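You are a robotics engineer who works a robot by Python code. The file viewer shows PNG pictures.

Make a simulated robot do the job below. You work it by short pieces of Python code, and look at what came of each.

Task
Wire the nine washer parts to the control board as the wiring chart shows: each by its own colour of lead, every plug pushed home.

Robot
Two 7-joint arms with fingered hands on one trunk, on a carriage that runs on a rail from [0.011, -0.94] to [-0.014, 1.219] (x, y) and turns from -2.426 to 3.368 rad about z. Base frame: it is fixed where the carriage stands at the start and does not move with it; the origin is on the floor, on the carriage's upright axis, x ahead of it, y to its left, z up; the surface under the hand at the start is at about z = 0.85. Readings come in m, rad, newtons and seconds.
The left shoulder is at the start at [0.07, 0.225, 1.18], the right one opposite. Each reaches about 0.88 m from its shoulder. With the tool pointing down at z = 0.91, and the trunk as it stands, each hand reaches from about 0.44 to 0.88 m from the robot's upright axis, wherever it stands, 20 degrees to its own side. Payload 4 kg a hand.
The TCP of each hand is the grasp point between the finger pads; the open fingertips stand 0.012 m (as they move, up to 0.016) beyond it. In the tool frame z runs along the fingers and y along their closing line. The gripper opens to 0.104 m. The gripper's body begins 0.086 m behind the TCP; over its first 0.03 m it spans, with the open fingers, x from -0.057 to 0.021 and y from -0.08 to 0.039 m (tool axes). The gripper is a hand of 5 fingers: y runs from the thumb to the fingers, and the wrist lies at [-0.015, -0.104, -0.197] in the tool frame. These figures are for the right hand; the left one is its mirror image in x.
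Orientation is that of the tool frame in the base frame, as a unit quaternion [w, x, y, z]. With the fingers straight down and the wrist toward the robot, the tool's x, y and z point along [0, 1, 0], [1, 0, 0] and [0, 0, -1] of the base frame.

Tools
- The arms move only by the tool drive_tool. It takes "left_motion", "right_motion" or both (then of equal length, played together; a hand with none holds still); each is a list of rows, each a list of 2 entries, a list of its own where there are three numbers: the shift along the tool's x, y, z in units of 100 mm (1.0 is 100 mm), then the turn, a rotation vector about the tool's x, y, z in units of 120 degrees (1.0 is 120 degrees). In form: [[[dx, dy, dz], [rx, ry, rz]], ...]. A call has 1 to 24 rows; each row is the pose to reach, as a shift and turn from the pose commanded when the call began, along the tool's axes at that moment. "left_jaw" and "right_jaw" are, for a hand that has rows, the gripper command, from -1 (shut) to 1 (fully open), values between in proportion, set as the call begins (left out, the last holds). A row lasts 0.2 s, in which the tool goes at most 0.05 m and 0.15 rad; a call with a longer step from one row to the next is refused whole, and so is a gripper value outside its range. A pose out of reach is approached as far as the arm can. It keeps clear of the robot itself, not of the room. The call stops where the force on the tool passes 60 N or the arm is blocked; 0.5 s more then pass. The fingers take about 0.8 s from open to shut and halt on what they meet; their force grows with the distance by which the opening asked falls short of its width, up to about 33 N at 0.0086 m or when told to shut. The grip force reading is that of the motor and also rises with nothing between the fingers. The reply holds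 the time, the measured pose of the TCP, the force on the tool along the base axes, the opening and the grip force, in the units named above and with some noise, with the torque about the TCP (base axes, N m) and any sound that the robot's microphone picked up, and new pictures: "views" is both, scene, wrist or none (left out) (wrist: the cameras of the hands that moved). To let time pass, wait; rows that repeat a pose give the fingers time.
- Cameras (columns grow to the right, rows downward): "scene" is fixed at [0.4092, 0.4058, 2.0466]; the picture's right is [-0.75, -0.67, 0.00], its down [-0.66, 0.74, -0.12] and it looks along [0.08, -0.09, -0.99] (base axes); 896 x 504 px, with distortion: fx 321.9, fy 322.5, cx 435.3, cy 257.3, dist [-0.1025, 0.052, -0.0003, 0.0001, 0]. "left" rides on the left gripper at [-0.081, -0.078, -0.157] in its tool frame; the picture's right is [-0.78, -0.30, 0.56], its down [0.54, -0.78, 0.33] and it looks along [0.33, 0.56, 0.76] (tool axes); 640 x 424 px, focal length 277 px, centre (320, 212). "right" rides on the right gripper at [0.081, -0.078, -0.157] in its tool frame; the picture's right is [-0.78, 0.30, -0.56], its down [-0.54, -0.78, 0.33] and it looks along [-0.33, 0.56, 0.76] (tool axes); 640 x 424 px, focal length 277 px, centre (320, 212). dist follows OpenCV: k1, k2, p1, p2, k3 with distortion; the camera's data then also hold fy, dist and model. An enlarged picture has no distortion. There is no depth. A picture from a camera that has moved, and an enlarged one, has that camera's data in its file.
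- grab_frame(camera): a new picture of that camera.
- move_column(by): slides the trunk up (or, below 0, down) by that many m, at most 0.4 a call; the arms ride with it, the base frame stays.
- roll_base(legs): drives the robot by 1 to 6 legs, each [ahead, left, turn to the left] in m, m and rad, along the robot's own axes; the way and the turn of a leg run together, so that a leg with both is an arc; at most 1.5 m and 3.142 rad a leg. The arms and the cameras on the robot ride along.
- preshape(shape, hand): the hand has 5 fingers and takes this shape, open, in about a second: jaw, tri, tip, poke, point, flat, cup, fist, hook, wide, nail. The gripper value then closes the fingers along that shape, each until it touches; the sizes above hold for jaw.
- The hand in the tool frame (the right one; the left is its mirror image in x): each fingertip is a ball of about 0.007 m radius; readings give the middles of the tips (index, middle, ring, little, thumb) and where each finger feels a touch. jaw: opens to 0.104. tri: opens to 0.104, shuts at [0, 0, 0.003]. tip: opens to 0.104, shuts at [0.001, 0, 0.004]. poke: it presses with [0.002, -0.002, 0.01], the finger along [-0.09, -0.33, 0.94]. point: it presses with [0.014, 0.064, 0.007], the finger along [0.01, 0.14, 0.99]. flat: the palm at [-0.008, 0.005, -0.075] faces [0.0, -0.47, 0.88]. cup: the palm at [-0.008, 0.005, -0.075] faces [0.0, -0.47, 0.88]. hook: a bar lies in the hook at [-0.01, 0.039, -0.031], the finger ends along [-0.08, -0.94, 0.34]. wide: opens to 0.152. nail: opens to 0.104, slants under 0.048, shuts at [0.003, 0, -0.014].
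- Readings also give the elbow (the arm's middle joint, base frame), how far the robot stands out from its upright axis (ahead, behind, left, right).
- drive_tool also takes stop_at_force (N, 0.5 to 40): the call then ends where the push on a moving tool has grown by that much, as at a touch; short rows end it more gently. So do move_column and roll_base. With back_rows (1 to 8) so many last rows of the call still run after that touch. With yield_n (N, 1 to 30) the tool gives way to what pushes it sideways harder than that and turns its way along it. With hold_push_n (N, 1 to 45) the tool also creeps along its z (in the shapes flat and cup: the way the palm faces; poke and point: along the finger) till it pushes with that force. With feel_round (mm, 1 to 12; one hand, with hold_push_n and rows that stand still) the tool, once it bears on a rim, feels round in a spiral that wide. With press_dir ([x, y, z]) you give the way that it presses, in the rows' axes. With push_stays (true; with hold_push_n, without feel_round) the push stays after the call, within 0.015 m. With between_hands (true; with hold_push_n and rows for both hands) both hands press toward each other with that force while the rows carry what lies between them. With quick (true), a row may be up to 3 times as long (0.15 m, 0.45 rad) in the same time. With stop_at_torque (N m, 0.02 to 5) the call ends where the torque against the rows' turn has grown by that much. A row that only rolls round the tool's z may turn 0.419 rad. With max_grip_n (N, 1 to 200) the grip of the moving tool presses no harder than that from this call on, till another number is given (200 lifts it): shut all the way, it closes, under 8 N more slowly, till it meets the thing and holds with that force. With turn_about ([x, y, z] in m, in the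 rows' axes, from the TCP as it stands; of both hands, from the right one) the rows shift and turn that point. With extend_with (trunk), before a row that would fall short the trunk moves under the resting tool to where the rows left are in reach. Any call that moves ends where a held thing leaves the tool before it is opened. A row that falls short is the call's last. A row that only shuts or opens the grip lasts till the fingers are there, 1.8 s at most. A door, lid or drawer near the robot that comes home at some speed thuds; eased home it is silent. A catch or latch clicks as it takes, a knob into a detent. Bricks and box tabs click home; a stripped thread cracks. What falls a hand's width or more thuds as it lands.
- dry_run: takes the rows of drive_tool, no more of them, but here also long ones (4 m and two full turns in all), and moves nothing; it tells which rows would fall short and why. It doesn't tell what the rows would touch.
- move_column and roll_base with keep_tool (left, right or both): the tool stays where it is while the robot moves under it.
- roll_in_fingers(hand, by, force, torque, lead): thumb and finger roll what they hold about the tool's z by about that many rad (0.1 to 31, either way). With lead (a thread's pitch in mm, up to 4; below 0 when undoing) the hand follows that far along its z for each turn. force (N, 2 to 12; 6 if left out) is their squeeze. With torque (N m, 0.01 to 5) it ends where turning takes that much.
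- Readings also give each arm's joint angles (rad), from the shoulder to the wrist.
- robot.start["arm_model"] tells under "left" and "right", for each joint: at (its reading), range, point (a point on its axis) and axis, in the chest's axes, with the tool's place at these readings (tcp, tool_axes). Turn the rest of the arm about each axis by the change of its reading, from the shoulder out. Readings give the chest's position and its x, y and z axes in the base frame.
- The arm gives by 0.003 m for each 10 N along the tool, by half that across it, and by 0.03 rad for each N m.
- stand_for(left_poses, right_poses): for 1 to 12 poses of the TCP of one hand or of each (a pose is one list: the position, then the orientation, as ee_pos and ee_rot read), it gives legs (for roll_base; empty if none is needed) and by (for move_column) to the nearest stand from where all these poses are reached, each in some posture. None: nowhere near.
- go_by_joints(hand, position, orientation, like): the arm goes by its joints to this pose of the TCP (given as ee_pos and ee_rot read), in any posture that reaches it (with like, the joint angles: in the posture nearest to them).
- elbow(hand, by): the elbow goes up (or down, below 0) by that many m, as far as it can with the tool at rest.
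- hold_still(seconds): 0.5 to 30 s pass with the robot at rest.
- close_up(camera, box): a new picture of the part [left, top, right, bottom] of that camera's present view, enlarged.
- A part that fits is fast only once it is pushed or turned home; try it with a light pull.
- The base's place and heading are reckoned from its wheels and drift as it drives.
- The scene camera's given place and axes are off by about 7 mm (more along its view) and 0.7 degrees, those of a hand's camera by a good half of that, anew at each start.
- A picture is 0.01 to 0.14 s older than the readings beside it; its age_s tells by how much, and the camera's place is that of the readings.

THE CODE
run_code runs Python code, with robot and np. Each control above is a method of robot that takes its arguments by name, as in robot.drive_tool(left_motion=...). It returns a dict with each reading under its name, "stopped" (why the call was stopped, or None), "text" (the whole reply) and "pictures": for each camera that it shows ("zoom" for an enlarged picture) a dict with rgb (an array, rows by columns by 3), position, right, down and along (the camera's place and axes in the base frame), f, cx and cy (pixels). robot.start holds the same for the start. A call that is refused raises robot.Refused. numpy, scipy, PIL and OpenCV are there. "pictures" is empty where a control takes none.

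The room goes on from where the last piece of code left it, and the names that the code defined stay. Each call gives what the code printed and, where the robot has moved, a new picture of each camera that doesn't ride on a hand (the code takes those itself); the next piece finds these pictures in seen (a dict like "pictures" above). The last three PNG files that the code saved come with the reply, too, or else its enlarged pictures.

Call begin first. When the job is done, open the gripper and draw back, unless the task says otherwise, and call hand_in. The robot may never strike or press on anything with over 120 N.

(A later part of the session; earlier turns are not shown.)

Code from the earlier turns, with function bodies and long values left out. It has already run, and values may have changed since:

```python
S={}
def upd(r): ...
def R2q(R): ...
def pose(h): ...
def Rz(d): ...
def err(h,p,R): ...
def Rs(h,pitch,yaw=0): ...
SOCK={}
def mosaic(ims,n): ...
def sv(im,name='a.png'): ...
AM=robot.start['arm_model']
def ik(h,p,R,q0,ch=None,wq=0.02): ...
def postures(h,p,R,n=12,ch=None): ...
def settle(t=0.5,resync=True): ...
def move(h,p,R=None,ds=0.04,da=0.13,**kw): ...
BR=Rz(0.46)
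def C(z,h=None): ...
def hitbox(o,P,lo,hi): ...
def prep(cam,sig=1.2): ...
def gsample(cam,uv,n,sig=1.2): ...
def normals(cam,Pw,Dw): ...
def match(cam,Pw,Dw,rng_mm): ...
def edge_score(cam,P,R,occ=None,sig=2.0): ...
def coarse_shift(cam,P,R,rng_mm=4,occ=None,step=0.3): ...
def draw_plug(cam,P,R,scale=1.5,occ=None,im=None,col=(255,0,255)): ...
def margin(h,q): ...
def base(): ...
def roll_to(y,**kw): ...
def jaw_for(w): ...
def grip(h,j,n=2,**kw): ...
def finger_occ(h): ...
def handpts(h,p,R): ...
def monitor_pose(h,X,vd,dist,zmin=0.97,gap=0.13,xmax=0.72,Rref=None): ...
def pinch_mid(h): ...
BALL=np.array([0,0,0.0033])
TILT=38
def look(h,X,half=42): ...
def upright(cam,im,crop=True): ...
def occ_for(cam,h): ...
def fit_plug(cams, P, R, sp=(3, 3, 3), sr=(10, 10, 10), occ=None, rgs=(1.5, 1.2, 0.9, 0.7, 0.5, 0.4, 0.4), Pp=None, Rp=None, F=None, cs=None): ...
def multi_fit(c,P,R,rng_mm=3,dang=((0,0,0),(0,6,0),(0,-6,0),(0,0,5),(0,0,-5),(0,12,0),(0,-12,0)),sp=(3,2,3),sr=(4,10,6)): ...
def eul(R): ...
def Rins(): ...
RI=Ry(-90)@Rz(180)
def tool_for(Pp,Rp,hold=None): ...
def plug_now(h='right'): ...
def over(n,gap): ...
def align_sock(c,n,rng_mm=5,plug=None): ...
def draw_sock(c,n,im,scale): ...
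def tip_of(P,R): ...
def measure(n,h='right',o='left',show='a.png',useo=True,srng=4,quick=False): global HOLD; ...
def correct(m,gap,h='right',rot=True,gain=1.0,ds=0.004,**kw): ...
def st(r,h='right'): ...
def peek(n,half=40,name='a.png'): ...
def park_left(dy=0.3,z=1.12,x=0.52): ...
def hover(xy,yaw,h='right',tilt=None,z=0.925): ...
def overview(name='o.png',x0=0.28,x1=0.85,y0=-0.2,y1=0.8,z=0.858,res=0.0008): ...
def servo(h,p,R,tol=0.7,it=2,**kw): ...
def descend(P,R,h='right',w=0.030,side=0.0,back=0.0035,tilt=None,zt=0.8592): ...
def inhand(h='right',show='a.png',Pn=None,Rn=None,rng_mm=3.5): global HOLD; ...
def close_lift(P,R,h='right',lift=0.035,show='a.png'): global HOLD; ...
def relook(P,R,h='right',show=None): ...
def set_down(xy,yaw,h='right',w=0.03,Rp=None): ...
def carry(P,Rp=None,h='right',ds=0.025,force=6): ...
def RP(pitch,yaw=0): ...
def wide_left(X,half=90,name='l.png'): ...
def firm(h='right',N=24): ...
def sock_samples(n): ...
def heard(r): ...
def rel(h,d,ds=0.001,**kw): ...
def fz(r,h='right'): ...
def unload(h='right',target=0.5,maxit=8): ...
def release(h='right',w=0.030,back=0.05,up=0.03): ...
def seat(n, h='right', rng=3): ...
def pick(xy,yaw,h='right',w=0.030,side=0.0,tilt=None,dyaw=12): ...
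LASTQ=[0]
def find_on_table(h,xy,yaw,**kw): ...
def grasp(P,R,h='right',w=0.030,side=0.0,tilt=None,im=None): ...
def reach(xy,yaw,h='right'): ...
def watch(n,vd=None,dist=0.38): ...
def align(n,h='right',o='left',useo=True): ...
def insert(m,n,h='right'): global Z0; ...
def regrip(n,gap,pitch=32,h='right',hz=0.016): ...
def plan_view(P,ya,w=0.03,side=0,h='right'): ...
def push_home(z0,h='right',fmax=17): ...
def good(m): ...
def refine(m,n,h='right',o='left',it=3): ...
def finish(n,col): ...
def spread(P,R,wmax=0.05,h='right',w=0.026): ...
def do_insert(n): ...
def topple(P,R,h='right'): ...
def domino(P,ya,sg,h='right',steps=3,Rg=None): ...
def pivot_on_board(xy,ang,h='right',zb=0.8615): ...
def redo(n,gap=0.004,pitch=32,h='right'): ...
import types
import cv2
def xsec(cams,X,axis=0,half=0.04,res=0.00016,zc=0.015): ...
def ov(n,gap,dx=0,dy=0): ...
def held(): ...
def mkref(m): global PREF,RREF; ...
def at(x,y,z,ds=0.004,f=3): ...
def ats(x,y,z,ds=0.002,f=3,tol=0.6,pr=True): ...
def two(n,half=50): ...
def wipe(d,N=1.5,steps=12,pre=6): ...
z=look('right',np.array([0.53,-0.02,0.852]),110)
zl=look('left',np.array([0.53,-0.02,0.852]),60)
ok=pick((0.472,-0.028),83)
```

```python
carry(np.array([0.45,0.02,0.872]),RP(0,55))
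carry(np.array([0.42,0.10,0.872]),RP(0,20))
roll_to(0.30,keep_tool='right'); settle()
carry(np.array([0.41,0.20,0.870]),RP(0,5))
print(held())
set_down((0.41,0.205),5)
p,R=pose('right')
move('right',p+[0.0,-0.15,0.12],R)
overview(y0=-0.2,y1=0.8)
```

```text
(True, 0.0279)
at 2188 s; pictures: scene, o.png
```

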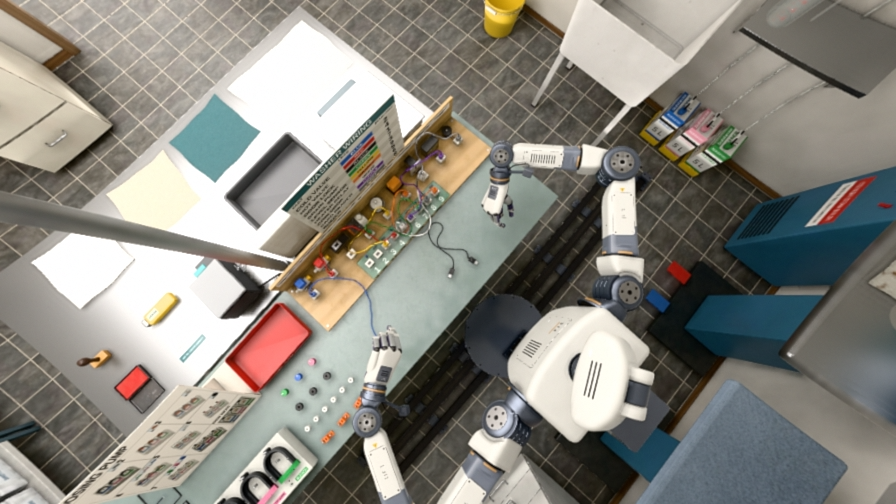

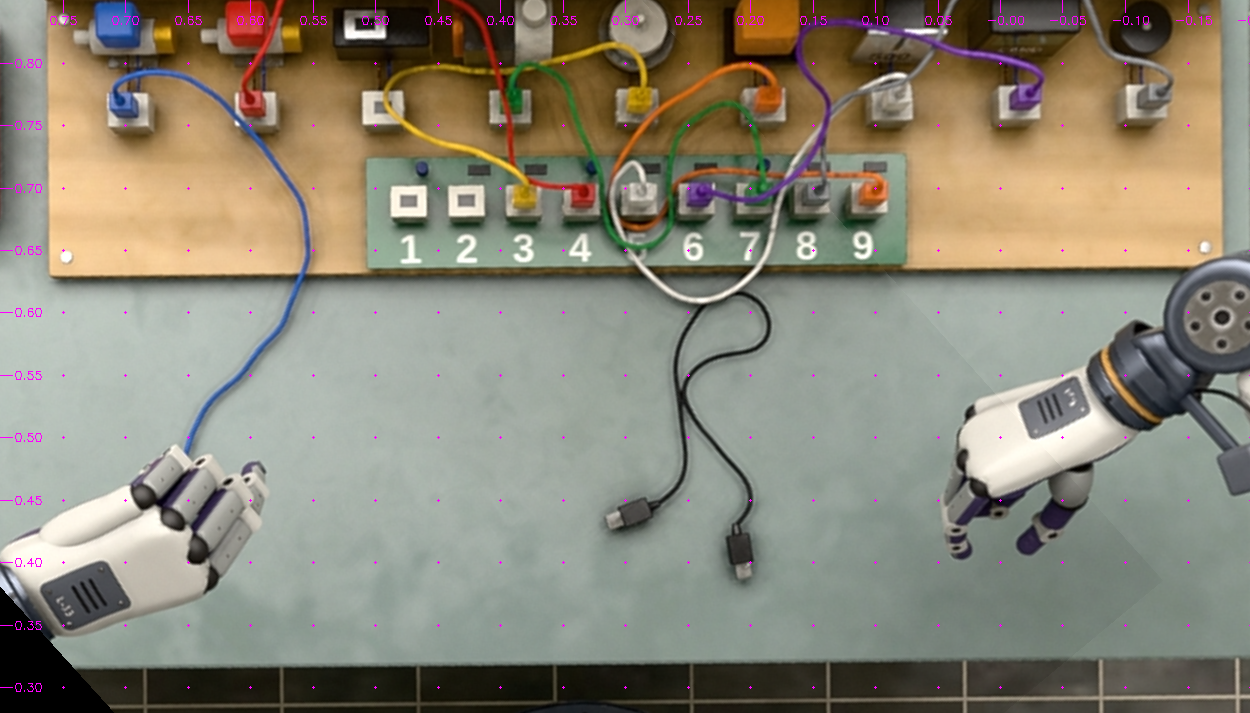

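```python
print(reach((0.439,0.294),-68))
ok=pick((0.439,0.294),-68)
print(ok,held())
```

```text
every row is in reach
True
plug [0.4377 0.2951 0.8559] yaw -69.1 [110.9   1.9  -0.3] {'n': 97, 'of': 106, 'rms': 0.101, 'sc': 60.4} 0.111
ball mid - plug (along back, side, up) mm [ 2.  -2.   4.3] ballz 0.8602 True touch [4] [-0.2, 0.5, 1.3]
relook: ball in plug frame [-1.4  2.7  4.4] moved [ 1.  -0.5 -0.2] {'n': 90, 'of': 114, 'rms': 0.09, 'sc': 65.7}
relook: ball in plug frame [-3.7 -3.2  4.6] moved [ 0.   0.7 -0.6] {'n': 81, 'of': 102, 'rms': 0.09, 'sc': 58.4}
relook: ball in plug frame [0.5 0.7 5.6] moved [-0.2 -1.3  0. ] {'n': 85, 'of': 100, 'rms': 0.093, 'sc': 60.8}
in hand: ball in plug frame mm [1.7 1.  4.5] axis in tool [ 0.775 -0.016  0.631] wide [-0.017 -1.    -0.005] {'n': 58, 'of': 82, 'rms': 0.074, 'sc': 53.0} w 0.0126 11.0
True (True, 0.0276)
at 2212 s; pictures: scene, b.png
```

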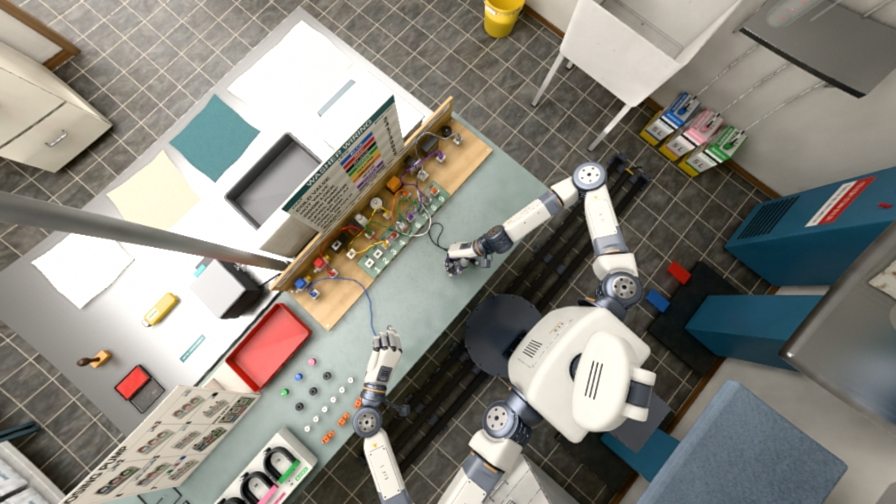

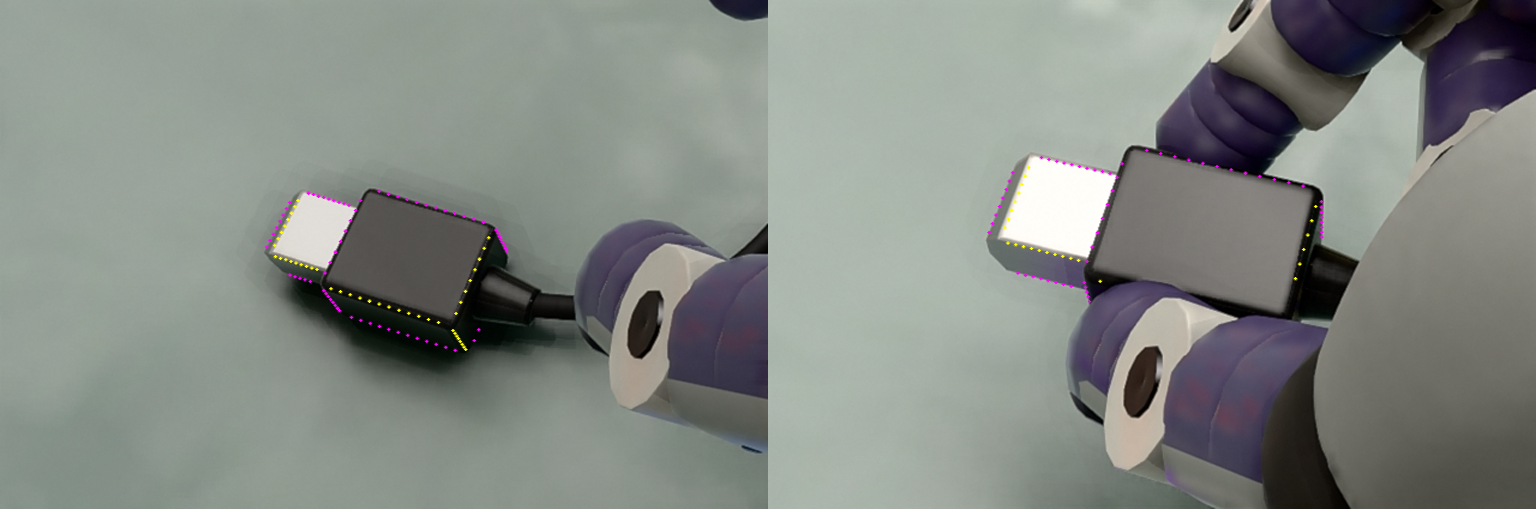

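```python
carry(np.array([0.43,0.36,0.875]),RP(0,-55))
roll_to(0.55,keep_tool='right'); settle()
carry(np.array([0.49,0.52,0.875]),RP(0,-50))
set_down((0.49,0.52),-50)
p,R=pose('right')
move('right',p+[0.0,0.0,0.12],R)
roll_to(0.59)
n='door'
pt,Rt=tool_for(ov(n,0.075,-0.06,0),BR@RI)
move('right',np.array([0.55,0.47,1.05]),Rs('right',53))
move('right',pt,Rs('right',53))
watch(n)
peek(n,half=90,name='b.png')
cams=[look('right',SOCK[n]+[0,0,0.015],80),look('left',SOCK[n]+[0,0,0.015],80)]
sv(mosaic([xsec(cams,SOCK[n]+[dx,0,0],half=0.05,res=0.0002,zc=0.02) for dx in (-0.025,0,0.02)],3),'c.png')
overview(y0=0.0,y1=0.8)
```

```text
OFF right [-29.   40.5 -18.5] [ 18.6473  39.269  -17.845 ]
OFF right [-133.671    13.1439   38.9116] [ 14.9683  32.662  -13.8001]
monitor (0, -30, 40) [0.7298 0.6771 1.0256] [ 1.27  0.65 -1.36  1.24 -0.64  0.47  1.31]
at 2250 s; pictures: scene, b.png, c.png, o.png
```

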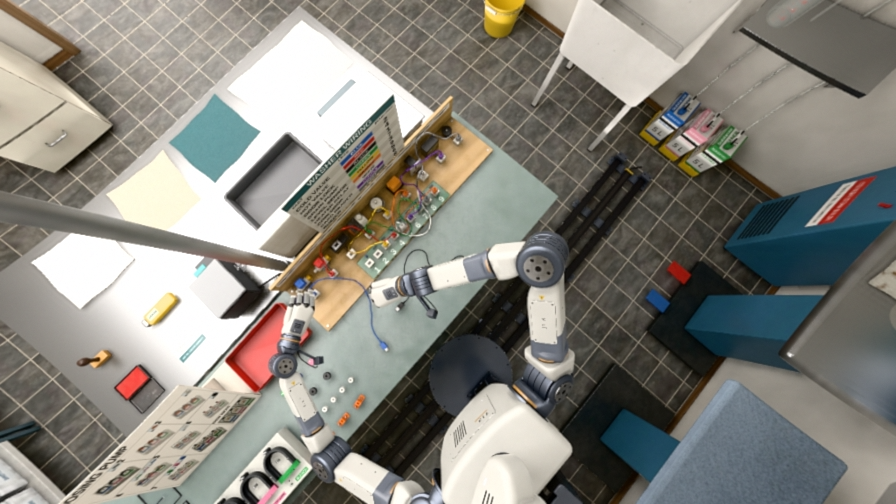

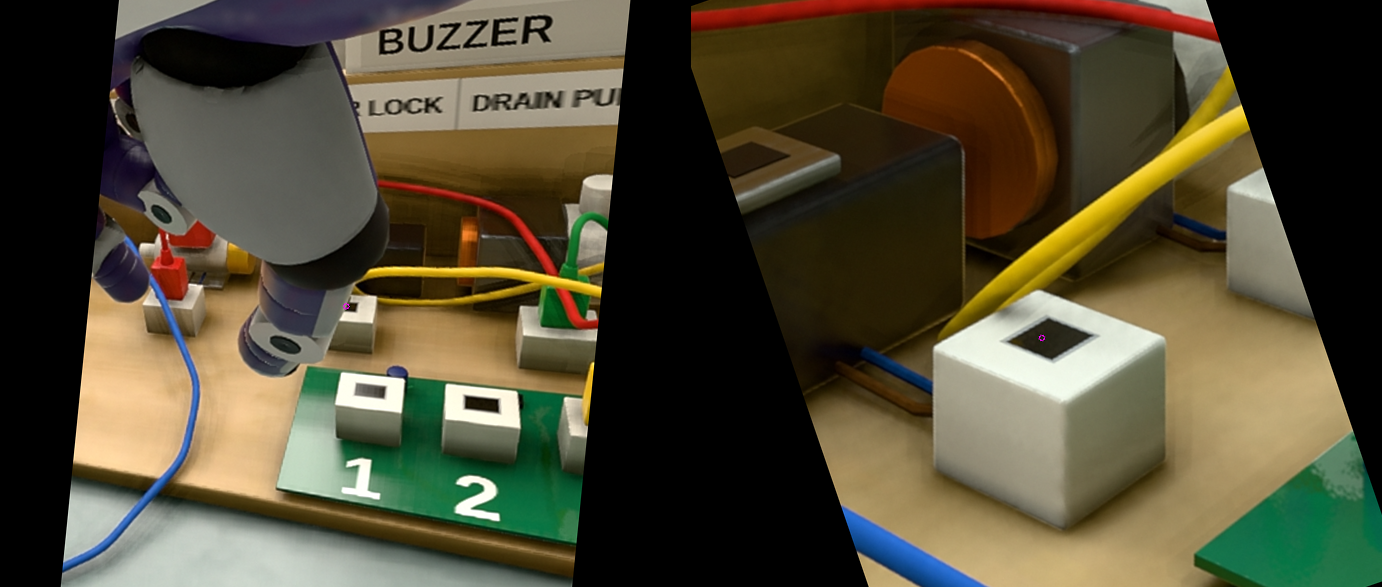

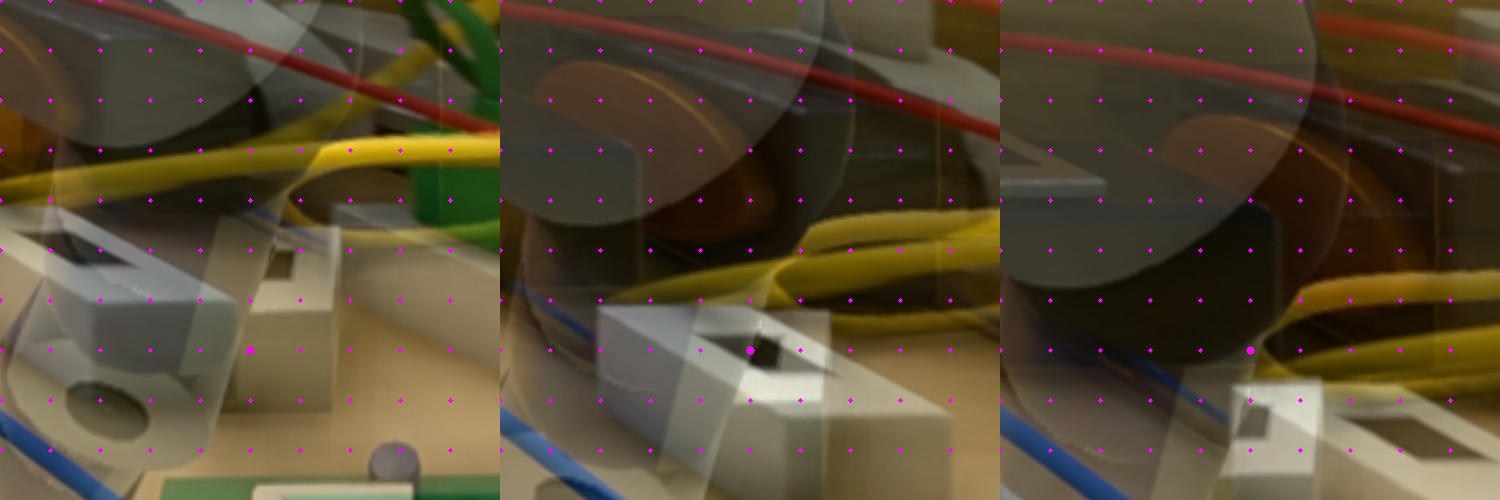

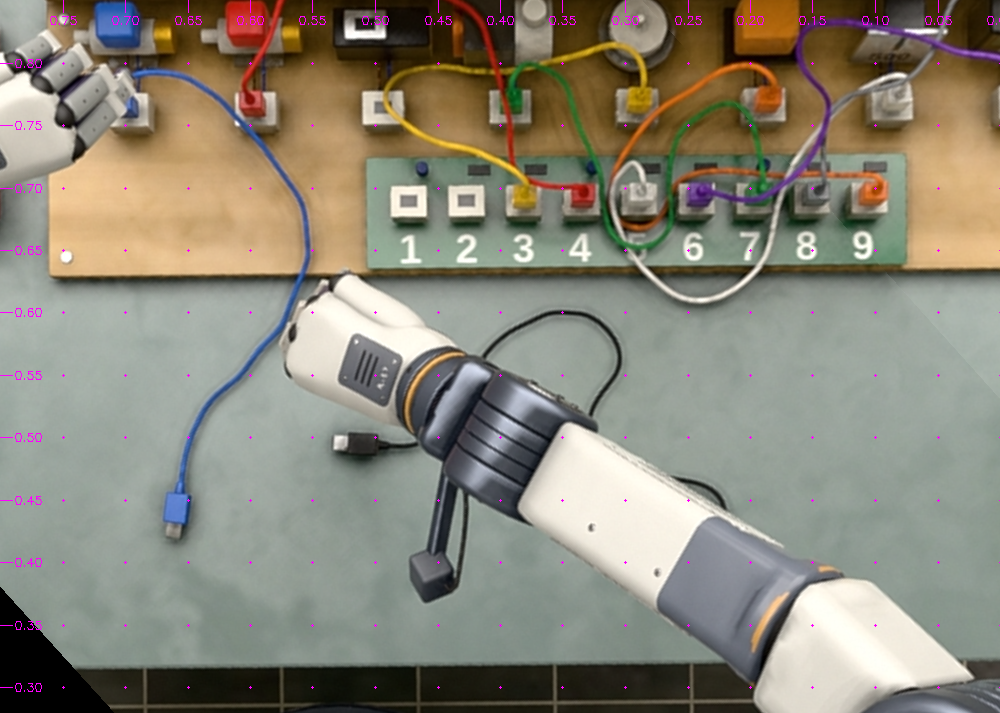

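```python
q=np.array(S['right_joint angles']); print(q, S['right_elbow'], pose('right')[0], S['right_wrist_force'])
print([ (np.round(j['range'],2).tolist()) for j in AM['right']['joints']] if 'joints' in AM['right'] else AM['right'].keys())
print(LASTQ if not isinstance(LASTQ,dict) else LASTQ)
ps=postures('right',np.array([0.55,0.47,1.05]),Rs('right',53))
for x in ps: print(x)
print(S['trunk travel left (down, up)'], S['chest position'])
```

```text
[ 2.257  0.559 -2.546  1.944 -1.333  0.03   2.93 ] [0.3019, 0.1947, 1.3837] [0.5553 0.5058 1.0234] [0.6, 0.5, -0.2]
dict_keys(['at', 'range', 'point', 'axis', 'slides', 'tcp', 'tool_axes'])
[0.97]
   [ 0.7   0.78 -0.62  2.19 -2.21  1.04  2.26] elbow [0.24 0.13 1.03] wrist [0.4  0.37 1.18]
   [ 1.09  0.99 -1.11  2.19  0.92 -0.77 -0.62] elbow [0.25 0.09 1.13] wrist [0.4  0.37 1.18]
   [ 0.6   0.65 -0.46  2.19  0.9  -1.17 -0.99] elbow [0.23 0.17 0.99] wrist [0.4  0.37 1.18]
   [ 0.73  0.81 -0.67  2.19  0.93 -1.01 -0.85] elbow [0.24 0.13 1.04] wrist [0.4  0.37 1.18]
   [-0.9   2.35  0.64  2.19  0.03 -0.32  0.76] elbow [0.27 0.13 1.35] wrist [0.4  0.37 1.18]
(array([ 0.7009,  0.7807, -0.6217,  2.1888, -2.2135,  1.0402,  2.2629]), array([[0.0643, 0.4354, 1.2119],
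       [0.0642, 0.3654, 1.2119],
       [0.1108, 0.2935, 1.1565],
       [0.2373, 0.1341, 1.0316],
       [0.3019, 0.2035, 1.075 ],
       [0.4015, 0.3654, 1.1808],
       [0.4366, 0.3985, 1.1544]]))
(array([ 1.0886,  0.9914, -1.1149,  2.1886,  0.92  , -0.7679, -0.6194]), array([[0.0643, 0.4354, 1.2119],
       [0.0642, 0.3654, 1.2119],
       [0.1136, 0.28  , 1.186 ],
       [0.2461, 0.0904, 1.1264],
       [0.3081, 0.173 , 1.1413],
       [0.4015, 0.3655, 1.1808],
       [0.4366, 0.3986, 1.1544]]))
(array([ 0.5954,  0.648 , -0.462 ,  2.1885,  0.9041, -1.1698, -0.99  ]), array([[0.0643, 0.4354, 1.2119],
       [0.0642, 0.3654, 1.2119],
       [0.1097, 0.3038, 1.1445],
       [0.2338, 0.167 , 0.9931],
       [0.2994, 0.2266, 1.048 ],
       [0.4015, 0.3655, 1.1808],
       [0.4366, 0.3986, 1.1543]]))
(array([ 0.7323,  0.8101, -0.6659,  2.1886,  0.9313, -1.0091, -0.8516]), array([[0.0643, 0.4354, 1.2119],
       [0.0642, 0.3654, 1.2119],
       [0.1111, 0.2914, 1.1596],
       [0.2382, 0.1274, 1.0415],
       [0.3026, 0.1988, 1.0819],
       [0.4015, 0.3655, 1.1808],
       [0.4366, 0.3986, 1.1543]]))
(array([-0.8999,  2.3464,  0.6426,  2.1885,  0.0335, -0.3231,  0.7573]), array([[0.0643, 0.4354, 1.2119],
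       [0.0642, 0.3654, 1.2119],
       [0.12  , 0.2924, 1.2563],
       [0.2669, 0.1307, 1.3527],
       [0.3226, 0.2012, 1.2997],
       [0.4015, 0.3654, 1.1808],
       [0.4366, 0.3985, 1.1544]]))
[-0.708, 0.232] [-0.0054, 0.5905, 1.2119]
at 2250 s; pictures: none, as the robot has not moved
```

```python
print(np.round(AM['right']['range'],2).tolist())
park_left(dy=0.27,x=0.45,z=1.15)
settle(0.5)
p,R=pose('right')
move('right',np.array([0.50,0.45,1.14]),R)
tgt=np.array([0.52,0.45,1.14]); Rt=Rs('right',53)
ps=postures('right',tgt,Rt,n=20)
c=[x[0] for x in ps if x[0][4]<-1 and x[0][5]>0.3 and 0.3<x[0][0]<1.5]
print(c)
r=robot.go_by_joints(hand='right',position=list(tgt),orientation=list(R2q(Rt)),like=[float(v) for v in (c[0] if c else [0.7,0.78,-0.62,2.19,-2.21,1.04,2.26])])
upd(r); settle(0.5)
print(r['stopped'],S['right_joint angles'],S['right_elbow'],err('right',tgt,Rt))
```

```text
[[-1.15, 2.97], [-0.4, 2.57], [-2.57, 2.57], [0.03, 2.51], [-2.86, 2.86], [-2.01, 2.01], [-3.0, 3.0]]
   [ 0.82  0.75 -0.42  2.28 -2.04  1.31  2.3 ] elbow [0.26 0.14 1.05] wrist [0.37 0.35 1.27]
   [-0.39  2.5   0.31  2.28  2.5   0.19 -1.43] elbow [0.19 0.17 1.46] wrist [0.37 0.35 1.27]
   [ 1.16  1.04 -0.89  2.28  1.18 -0.97 -0.67] elbow [0.24 0.08 1.15] wrist [0.37 0.35 1.27]
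   [ 1.38  1.11 -1.14  2.28  1.19 -0.85 -0.61] elbow [0.23 0.07 1.19] wrist [0.37 0.35 1.27]
   [-0.63  2.19  0.68  2.28  0.98 -0.29 -0.09] elbow [0.2  0.1  1.37] wrist [0.37 0.35 1.27]
[array([ 0.8171,  0.7538, -0.4176,  2.2764, -2.0379,  1.3116,  2.3004])]
None [1.19, 1.058, -0.937, 2.274, -1.965, 0.932, 2.477] [0.236, 0.0784, 1.1621] (array([-0.3,  0. , -0.5]), array([-0.0511, -0.0789,  0.1025]))
at 2259 s; pictures: scene
```

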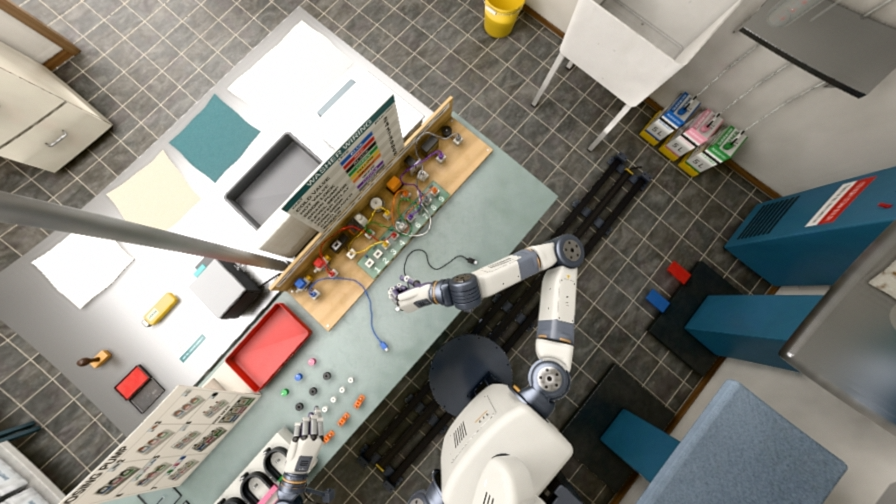

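```python
print(BALL)
n='door'
Rt=Rs('right',28)
def ballto(X,ds=0.004,f=4):
    move('right',np.array(X)-Rt@np.array(BALL),Rt,ds=ds,stop_at_force=f)
    print(np.round(pinch_mid('right'),4),S['right_wrist_force'],S['stopped']); return S['stopped'] is None
grip('right',-1,n=4,max_grip_n=5)
move('right',np.array([0.66,0.52,1.02]),Rt)
watch(n)
sx,sy,sz=SOCK[n]
ok=ballto([sx+0.002,sy+0.028,0.96],0.02) and ballto([sx+0.002,sy+0.028,0.897],0.006)
peek(n,half=90,name='a.png')
ok=ok and ballto([sx+0.002,sy-0.036,0.897],0.004) and ballto([sx+0.002,sy-0.045,0.885],0.003)
peek(n,half=90,name='b.png')
ballto([sx-0.002,sy-0.036,0.897],0.004); ballto([sx,sy+0.01,0.905],0.005)
ballto([sx-0.06,sy+0.01,0.97],0.015)
peek(n,half=90,name='c.png')
```

```text
[0.     0.     0.0033]
monitor (0, -30, 40) [0.7298 0.6771 1.0256] [ 1.26  0.65 -1.36  1.23 -0.64  0.47  1.3 ]
[ 0.0005 -0.0022  0.0032] [-0.1, 0.5, 0.4] None
[ 0.0005 -0.0022  0.0032] [0.0, -0.5, 0.6] None
[ 0.0005 -0.0022  0.0032] [0.4, -0.4, 0.0] None
[ 0.0005 -0.0022  0.0032] [0.1, -0.1, -0.6] None
[ 0.0005 -0.0022  0.0032] [-0.1, 0.3, 0.4] None
[ 0.0005 -0.0022  0.0032] [-0.6, 0.0, -0.3] None
[ 0.0005 -0.0022  0.0032] [-0.4, -0.2, 0.7] None
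at 2289 s; pictures: scene, a.png, b.png, c.png
```

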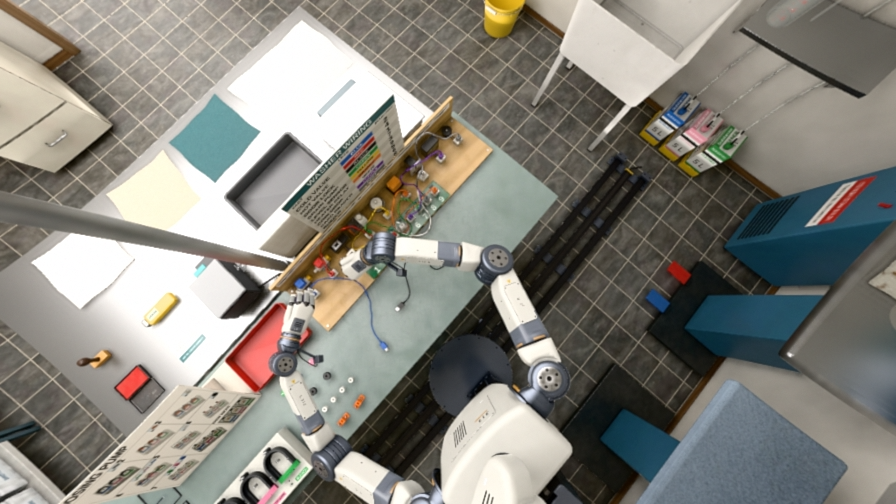

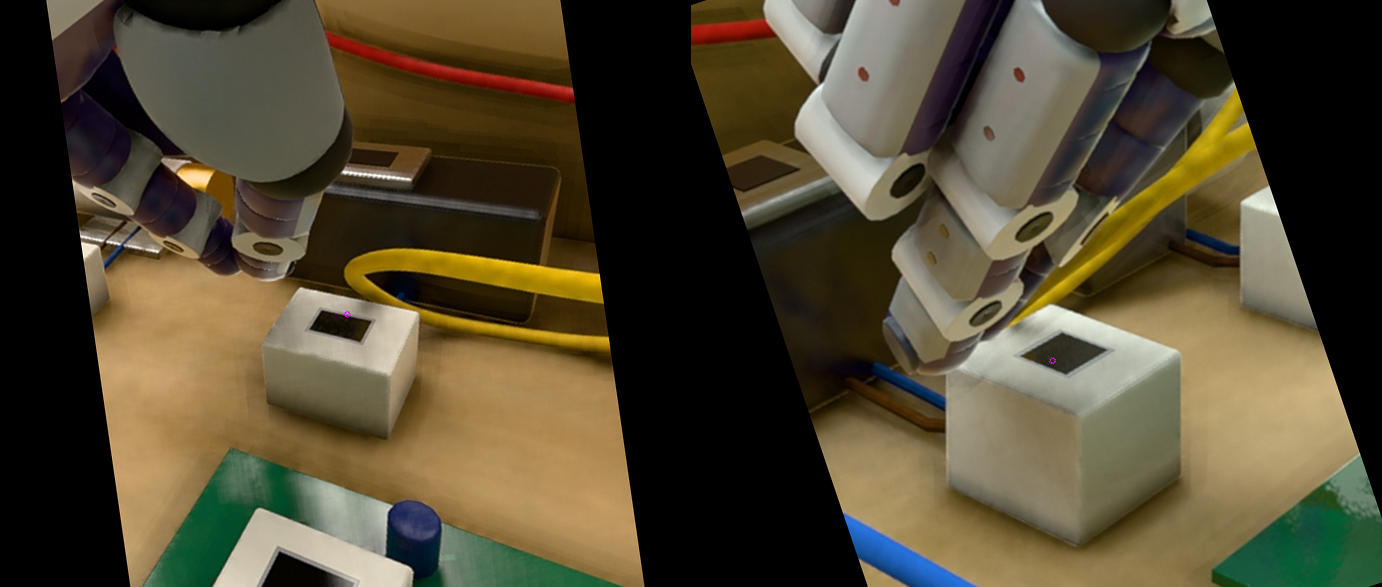

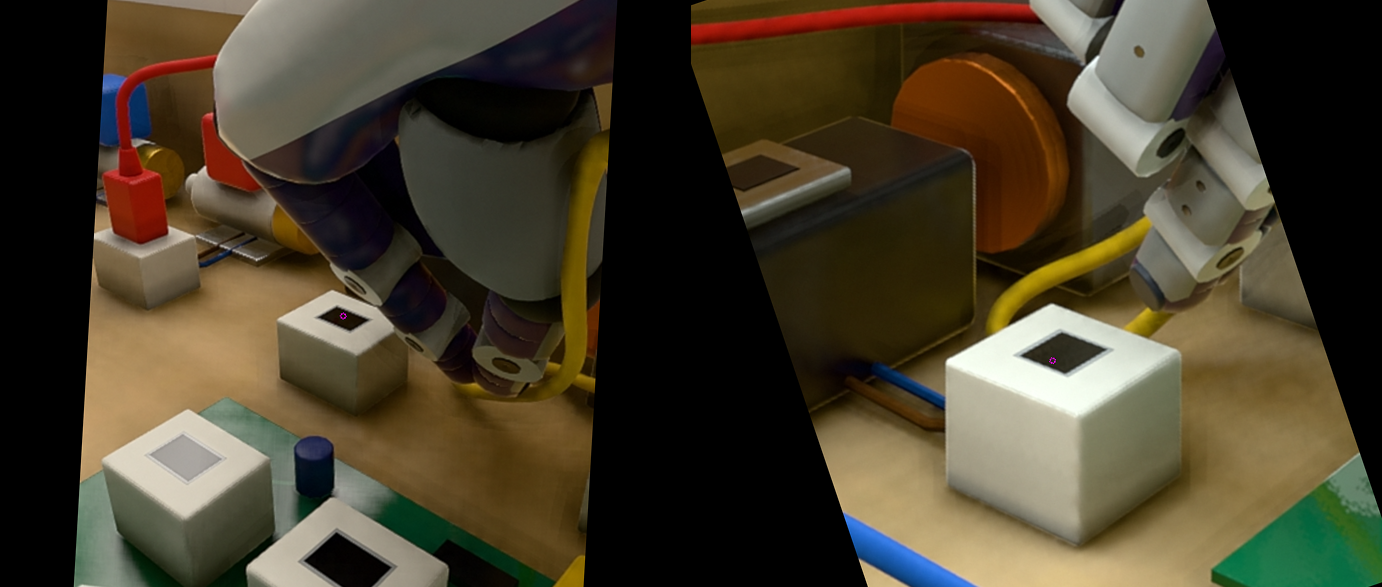

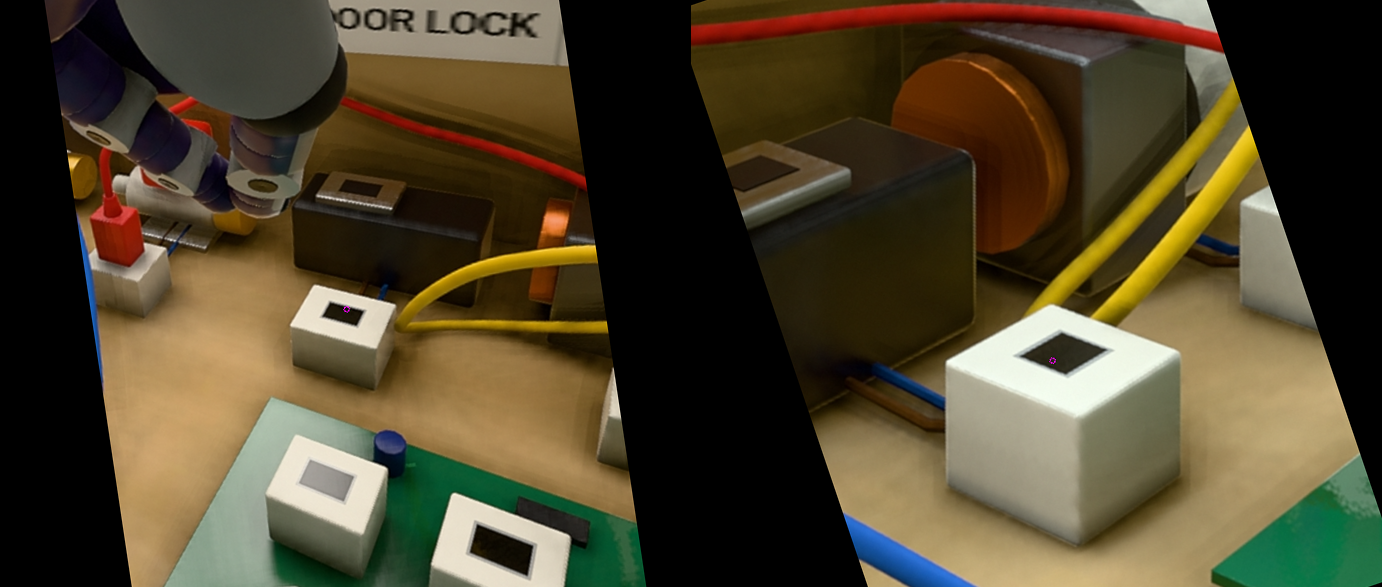

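```python
move('right',np.array([0.55,0.48,1.06]),Rt)
grip('right',jaw_for(0.03),n=4,max_grip_n=24)
park_left(dy=0.27,x=0.45,z=1.15)
roll_to(0.35)
move('right',np.array([0.5,0.05,1.08]),Rt)
overview(y0=0.0,y1=0.8)
```

```text
at 2300 s; pictures: scene, o.png
```

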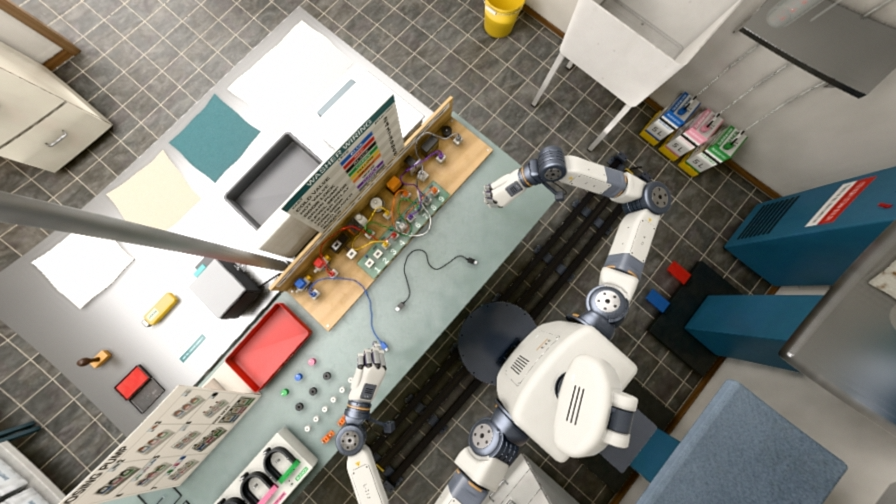

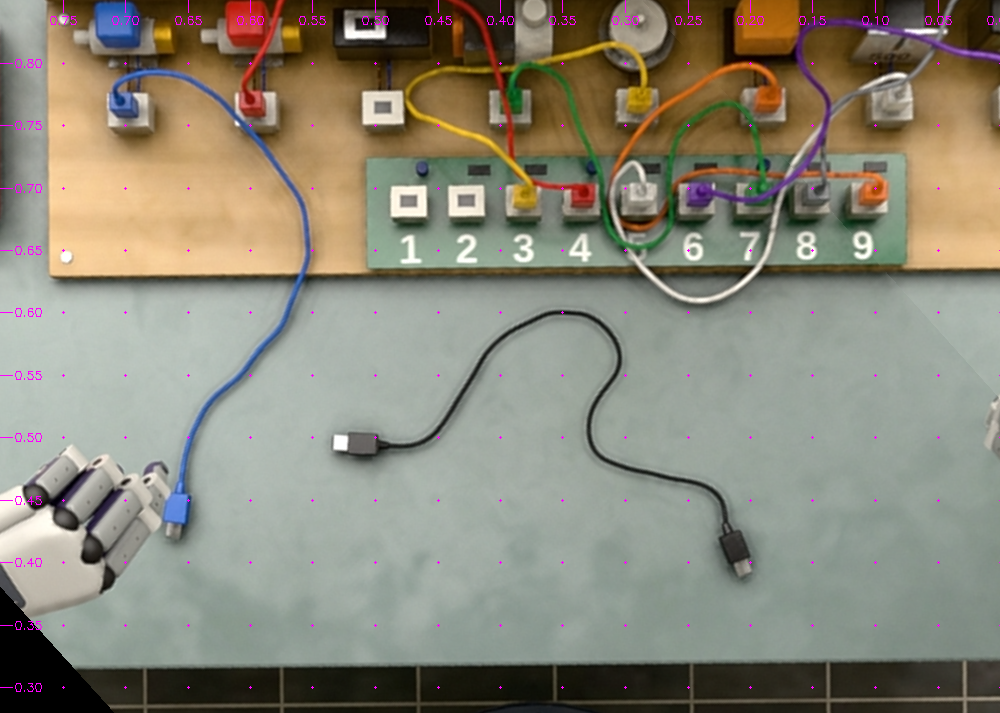

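```python
ok=pick((0.413,0.213),22)
print(ok,held(),S['right_joint angles'])
if held()[0]:
    carry(np.array([0.41,0.28,0.875]),RP(0,10))
    roll_to(0.52,keep_tool='right'); settle()
    carry(np.array([0.42,0.40,0.875]),RP(0,0))
    carry(np.array([0.44,0.43,0.872]),RP(0,0))
    set_down((0.44,0.43),0)
    p,R=pose('right')
    move('right',p+[0.0,-0.17,0.12],R)
    overview(y0=0.0,y1=0.8)
```

```text
plug [0.4092 0.2106 0.8559] yaw 20.5 [-159.5    1.4   -0.7] {'n': 98, 'of': 110, 'rms': 0.078, 'sc': 69.1} 0.123
ball mid - plug (along back, side, up) mm [ 1.5 -2.   3.7] ballz 0.8597 True touch [4] [0.5, 0.5, 3.0]
relook: ball in plug frame [-1.8  2.5  3.1] moved [-0.4  0.4  0.5] {'n': 97, 'of': 118, 'rms': 0.09, 'sc': 65.9}
relook: ball in plug frame [-2.  -1.8  4.9] moved [ 1.1  0.4 -0.4] {'n': 95, 'of': 104, 'rms': 0.095, 'sc': 60.7}
in hand: ball in plug frame mm [-1.2  0.4  6.6] axis in tool [ 0.771 -0.078  0.632] wide [-0.027 -0.996 -0.09 ] {'n': 47, 'of': 69, 'rms': 0.073, 'sc': 41.0} w 0.0127 24.1
True (True, 0.0262) [1.127, 0.576, -1.393, 1.356, -1.058, 1.682, 2.199]
at 2345 s; pictures: scene, b.png, o.png
```

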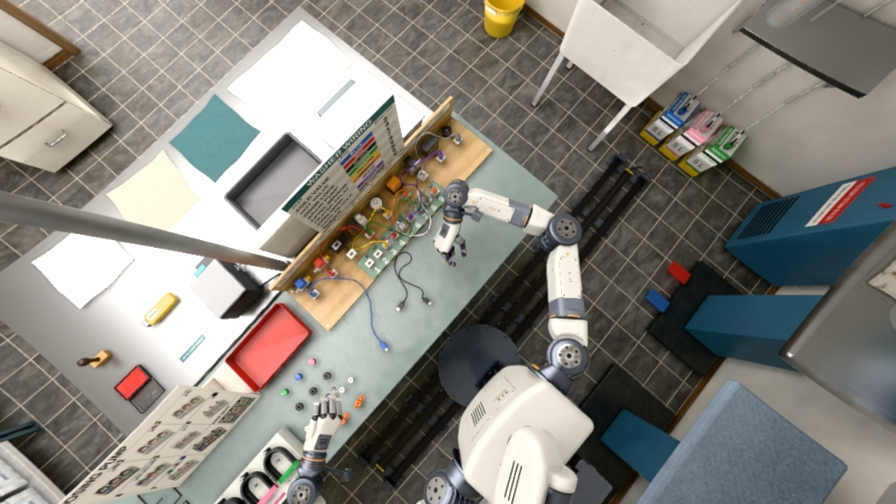

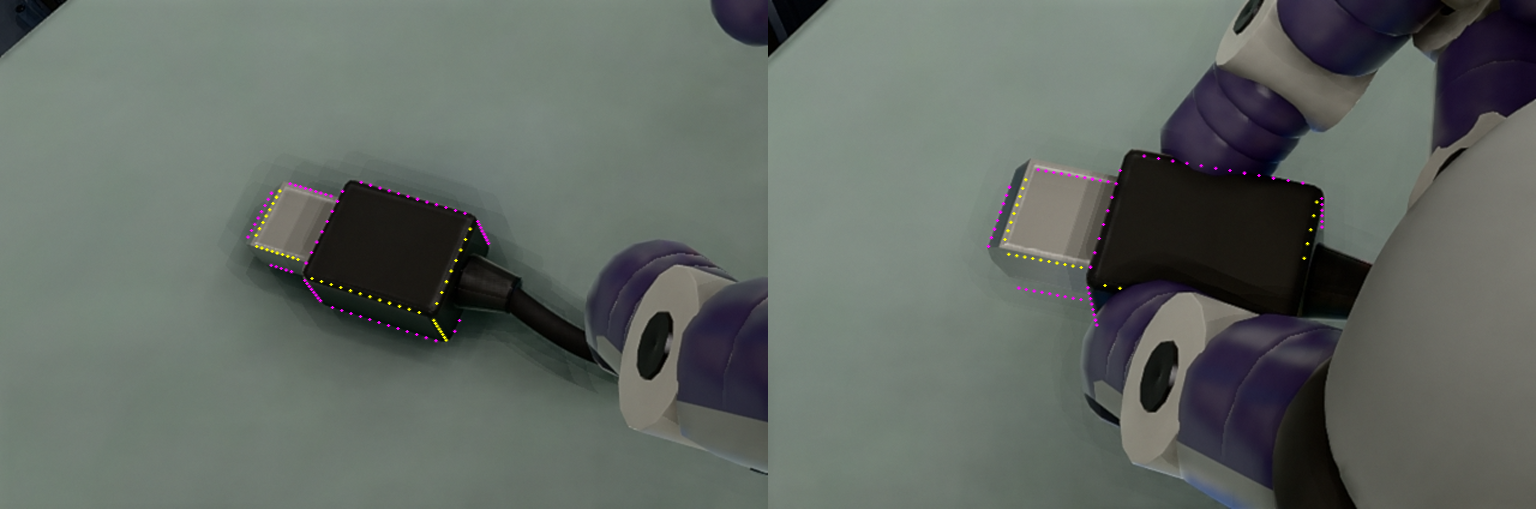

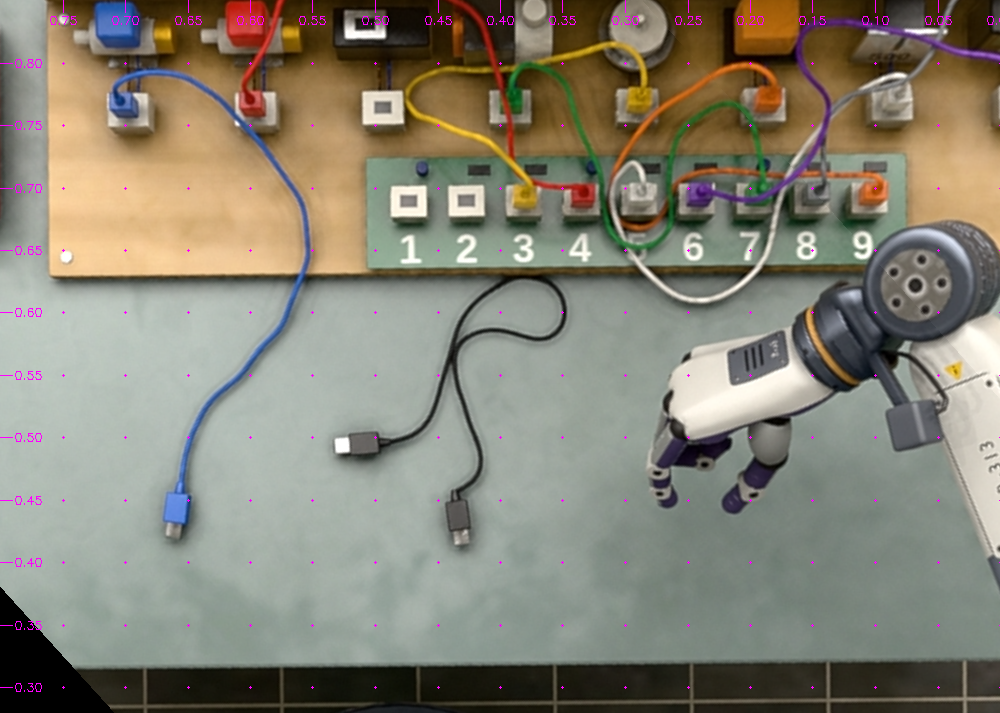

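```python
print(reach((0.495,0.51),-87))
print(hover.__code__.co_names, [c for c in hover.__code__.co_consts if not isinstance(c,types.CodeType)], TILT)
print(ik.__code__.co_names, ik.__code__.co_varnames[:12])
p,R=pose('right'); q0=np.array(S['right_joint angles']); print(q0, eul(R))
Rpick=lambda yaw: Rz(yaw)@R     # present pose is the pick pose for yaw 0
for relY in (0.05,-0.02,-0.1,-0.2):
    q=q0.copy(); P0=np.array([0.495,base()[1]+relY,0.87])
    out=[]
    for yaw in np.linspace(0,-88,12):
        res=ik('right',P0,Rpick(yaw),q); q=res[0] if isinstance(res,tuple) else res
        out.append(q.copy())
    print(relY,np.round(out[0],2),np.round(out[6],2),np.round(out[-1],2),res[1:] if isinstance(res,tuple) else '')
```

```text
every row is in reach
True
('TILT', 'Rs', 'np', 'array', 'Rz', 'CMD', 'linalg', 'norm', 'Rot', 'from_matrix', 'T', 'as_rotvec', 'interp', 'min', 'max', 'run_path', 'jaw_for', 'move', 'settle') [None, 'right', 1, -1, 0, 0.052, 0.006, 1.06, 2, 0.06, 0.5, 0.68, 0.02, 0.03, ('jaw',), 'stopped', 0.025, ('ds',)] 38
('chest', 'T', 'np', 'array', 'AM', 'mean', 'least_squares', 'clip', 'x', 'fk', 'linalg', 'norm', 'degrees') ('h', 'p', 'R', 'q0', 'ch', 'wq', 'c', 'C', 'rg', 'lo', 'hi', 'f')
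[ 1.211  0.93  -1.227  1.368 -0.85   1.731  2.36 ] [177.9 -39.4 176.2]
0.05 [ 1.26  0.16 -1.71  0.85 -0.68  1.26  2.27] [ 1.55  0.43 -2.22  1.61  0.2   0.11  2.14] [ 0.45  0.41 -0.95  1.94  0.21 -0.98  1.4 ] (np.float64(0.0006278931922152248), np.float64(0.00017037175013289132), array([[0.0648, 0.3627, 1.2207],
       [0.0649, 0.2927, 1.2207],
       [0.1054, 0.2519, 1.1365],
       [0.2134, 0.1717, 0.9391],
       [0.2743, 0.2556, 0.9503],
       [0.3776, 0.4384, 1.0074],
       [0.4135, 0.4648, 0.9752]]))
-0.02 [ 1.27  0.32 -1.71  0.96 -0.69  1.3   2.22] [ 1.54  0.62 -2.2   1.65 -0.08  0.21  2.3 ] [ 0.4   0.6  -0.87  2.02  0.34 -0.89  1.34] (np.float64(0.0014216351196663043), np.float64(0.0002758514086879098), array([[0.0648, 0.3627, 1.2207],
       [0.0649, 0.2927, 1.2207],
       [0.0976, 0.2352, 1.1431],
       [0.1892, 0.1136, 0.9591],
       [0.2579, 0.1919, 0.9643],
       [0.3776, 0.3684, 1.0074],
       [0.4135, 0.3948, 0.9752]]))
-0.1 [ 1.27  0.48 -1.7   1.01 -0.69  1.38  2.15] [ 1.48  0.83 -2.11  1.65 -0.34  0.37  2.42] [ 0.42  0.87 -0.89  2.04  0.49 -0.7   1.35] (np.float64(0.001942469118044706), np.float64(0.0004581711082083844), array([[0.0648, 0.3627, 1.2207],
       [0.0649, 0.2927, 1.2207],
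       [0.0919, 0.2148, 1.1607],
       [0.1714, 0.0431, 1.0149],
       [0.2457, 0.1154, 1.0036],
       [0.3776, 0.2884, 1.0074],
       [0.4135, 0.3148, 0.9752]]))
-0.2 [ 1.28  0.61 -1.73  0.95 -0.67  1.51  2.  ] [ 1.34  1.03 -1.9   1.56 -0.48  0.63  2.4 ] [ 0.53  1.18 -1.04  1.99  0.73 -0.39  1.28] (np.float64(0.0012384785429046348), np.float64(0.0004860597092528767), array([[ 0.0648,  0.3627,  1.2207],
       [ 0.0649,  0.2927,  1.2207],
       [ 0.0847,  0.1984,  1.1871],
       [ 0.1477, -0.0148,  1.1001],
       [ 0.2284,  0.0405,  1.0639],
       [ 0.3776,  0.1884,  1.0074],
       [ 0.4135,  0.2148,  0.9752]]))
at 2345 s; pictures: scene
```

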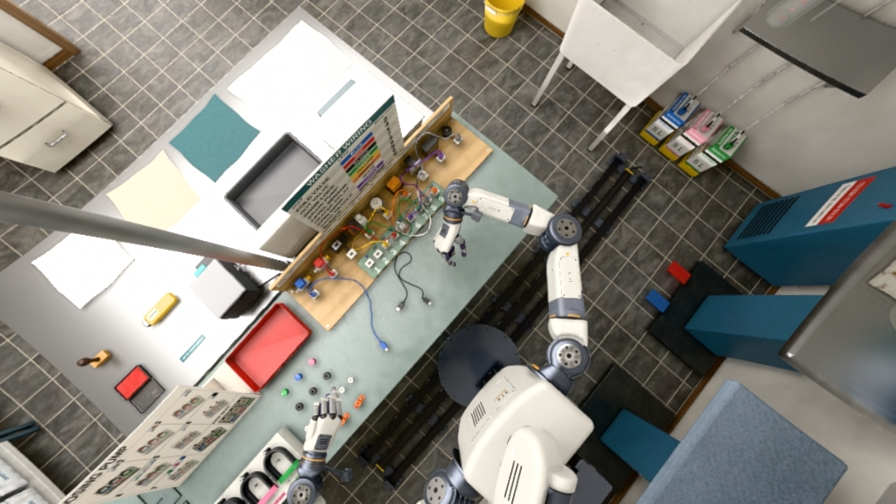

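```python
roll_to(0.66)
ok=pick((0.495,0.510),-87)
print(ok,held(),S['right_joint angles'])
```

```text
OFF right [-10.1132 -10.2853   1.6   ] [ 0.8682 -0.2443 16.2784]
plug [0.4921 0.5104 0.8561] yaw -85.5 [94.5  2.4  0.5] {'n': 83, 'of': 106, 'rms': 0.087, 'sc': 53.9} 0.103
ball mid - plug (along back, side, up) mm [ 3.5 -1.9  4.1] ballz 0.8602 True touch [4] [1.1, -0.6, 1.1]
relook: ball in plug frame [-3.7  2.5  5.3] moved [ 0.6  0.1 -1.3] {'n': 86, 'of': 108, 'rms': 0.085, 'sc': 60.1}
relook: ball in plug frame [-3.8  2.7  5.1] moved [1.1 1.1 0. ] {'n': 88, 'of': 112, 'rms': 0.08, 'sc': 64.0}
relook: ball in plug frame [-0.3 -2.1  7.3] moved [-0.3  0.3 -0.6] {'n': 79, 'of': 95, 'rms': 0.074, 'sc': 57.8}
NOT CLOSING 0.861451557264617
False (False, 0.045) [1.539, 0.979, -2.244, 1.936, -0.047, -0.239, 2.409]
at 2365 s; pictures: scene, b.png
```

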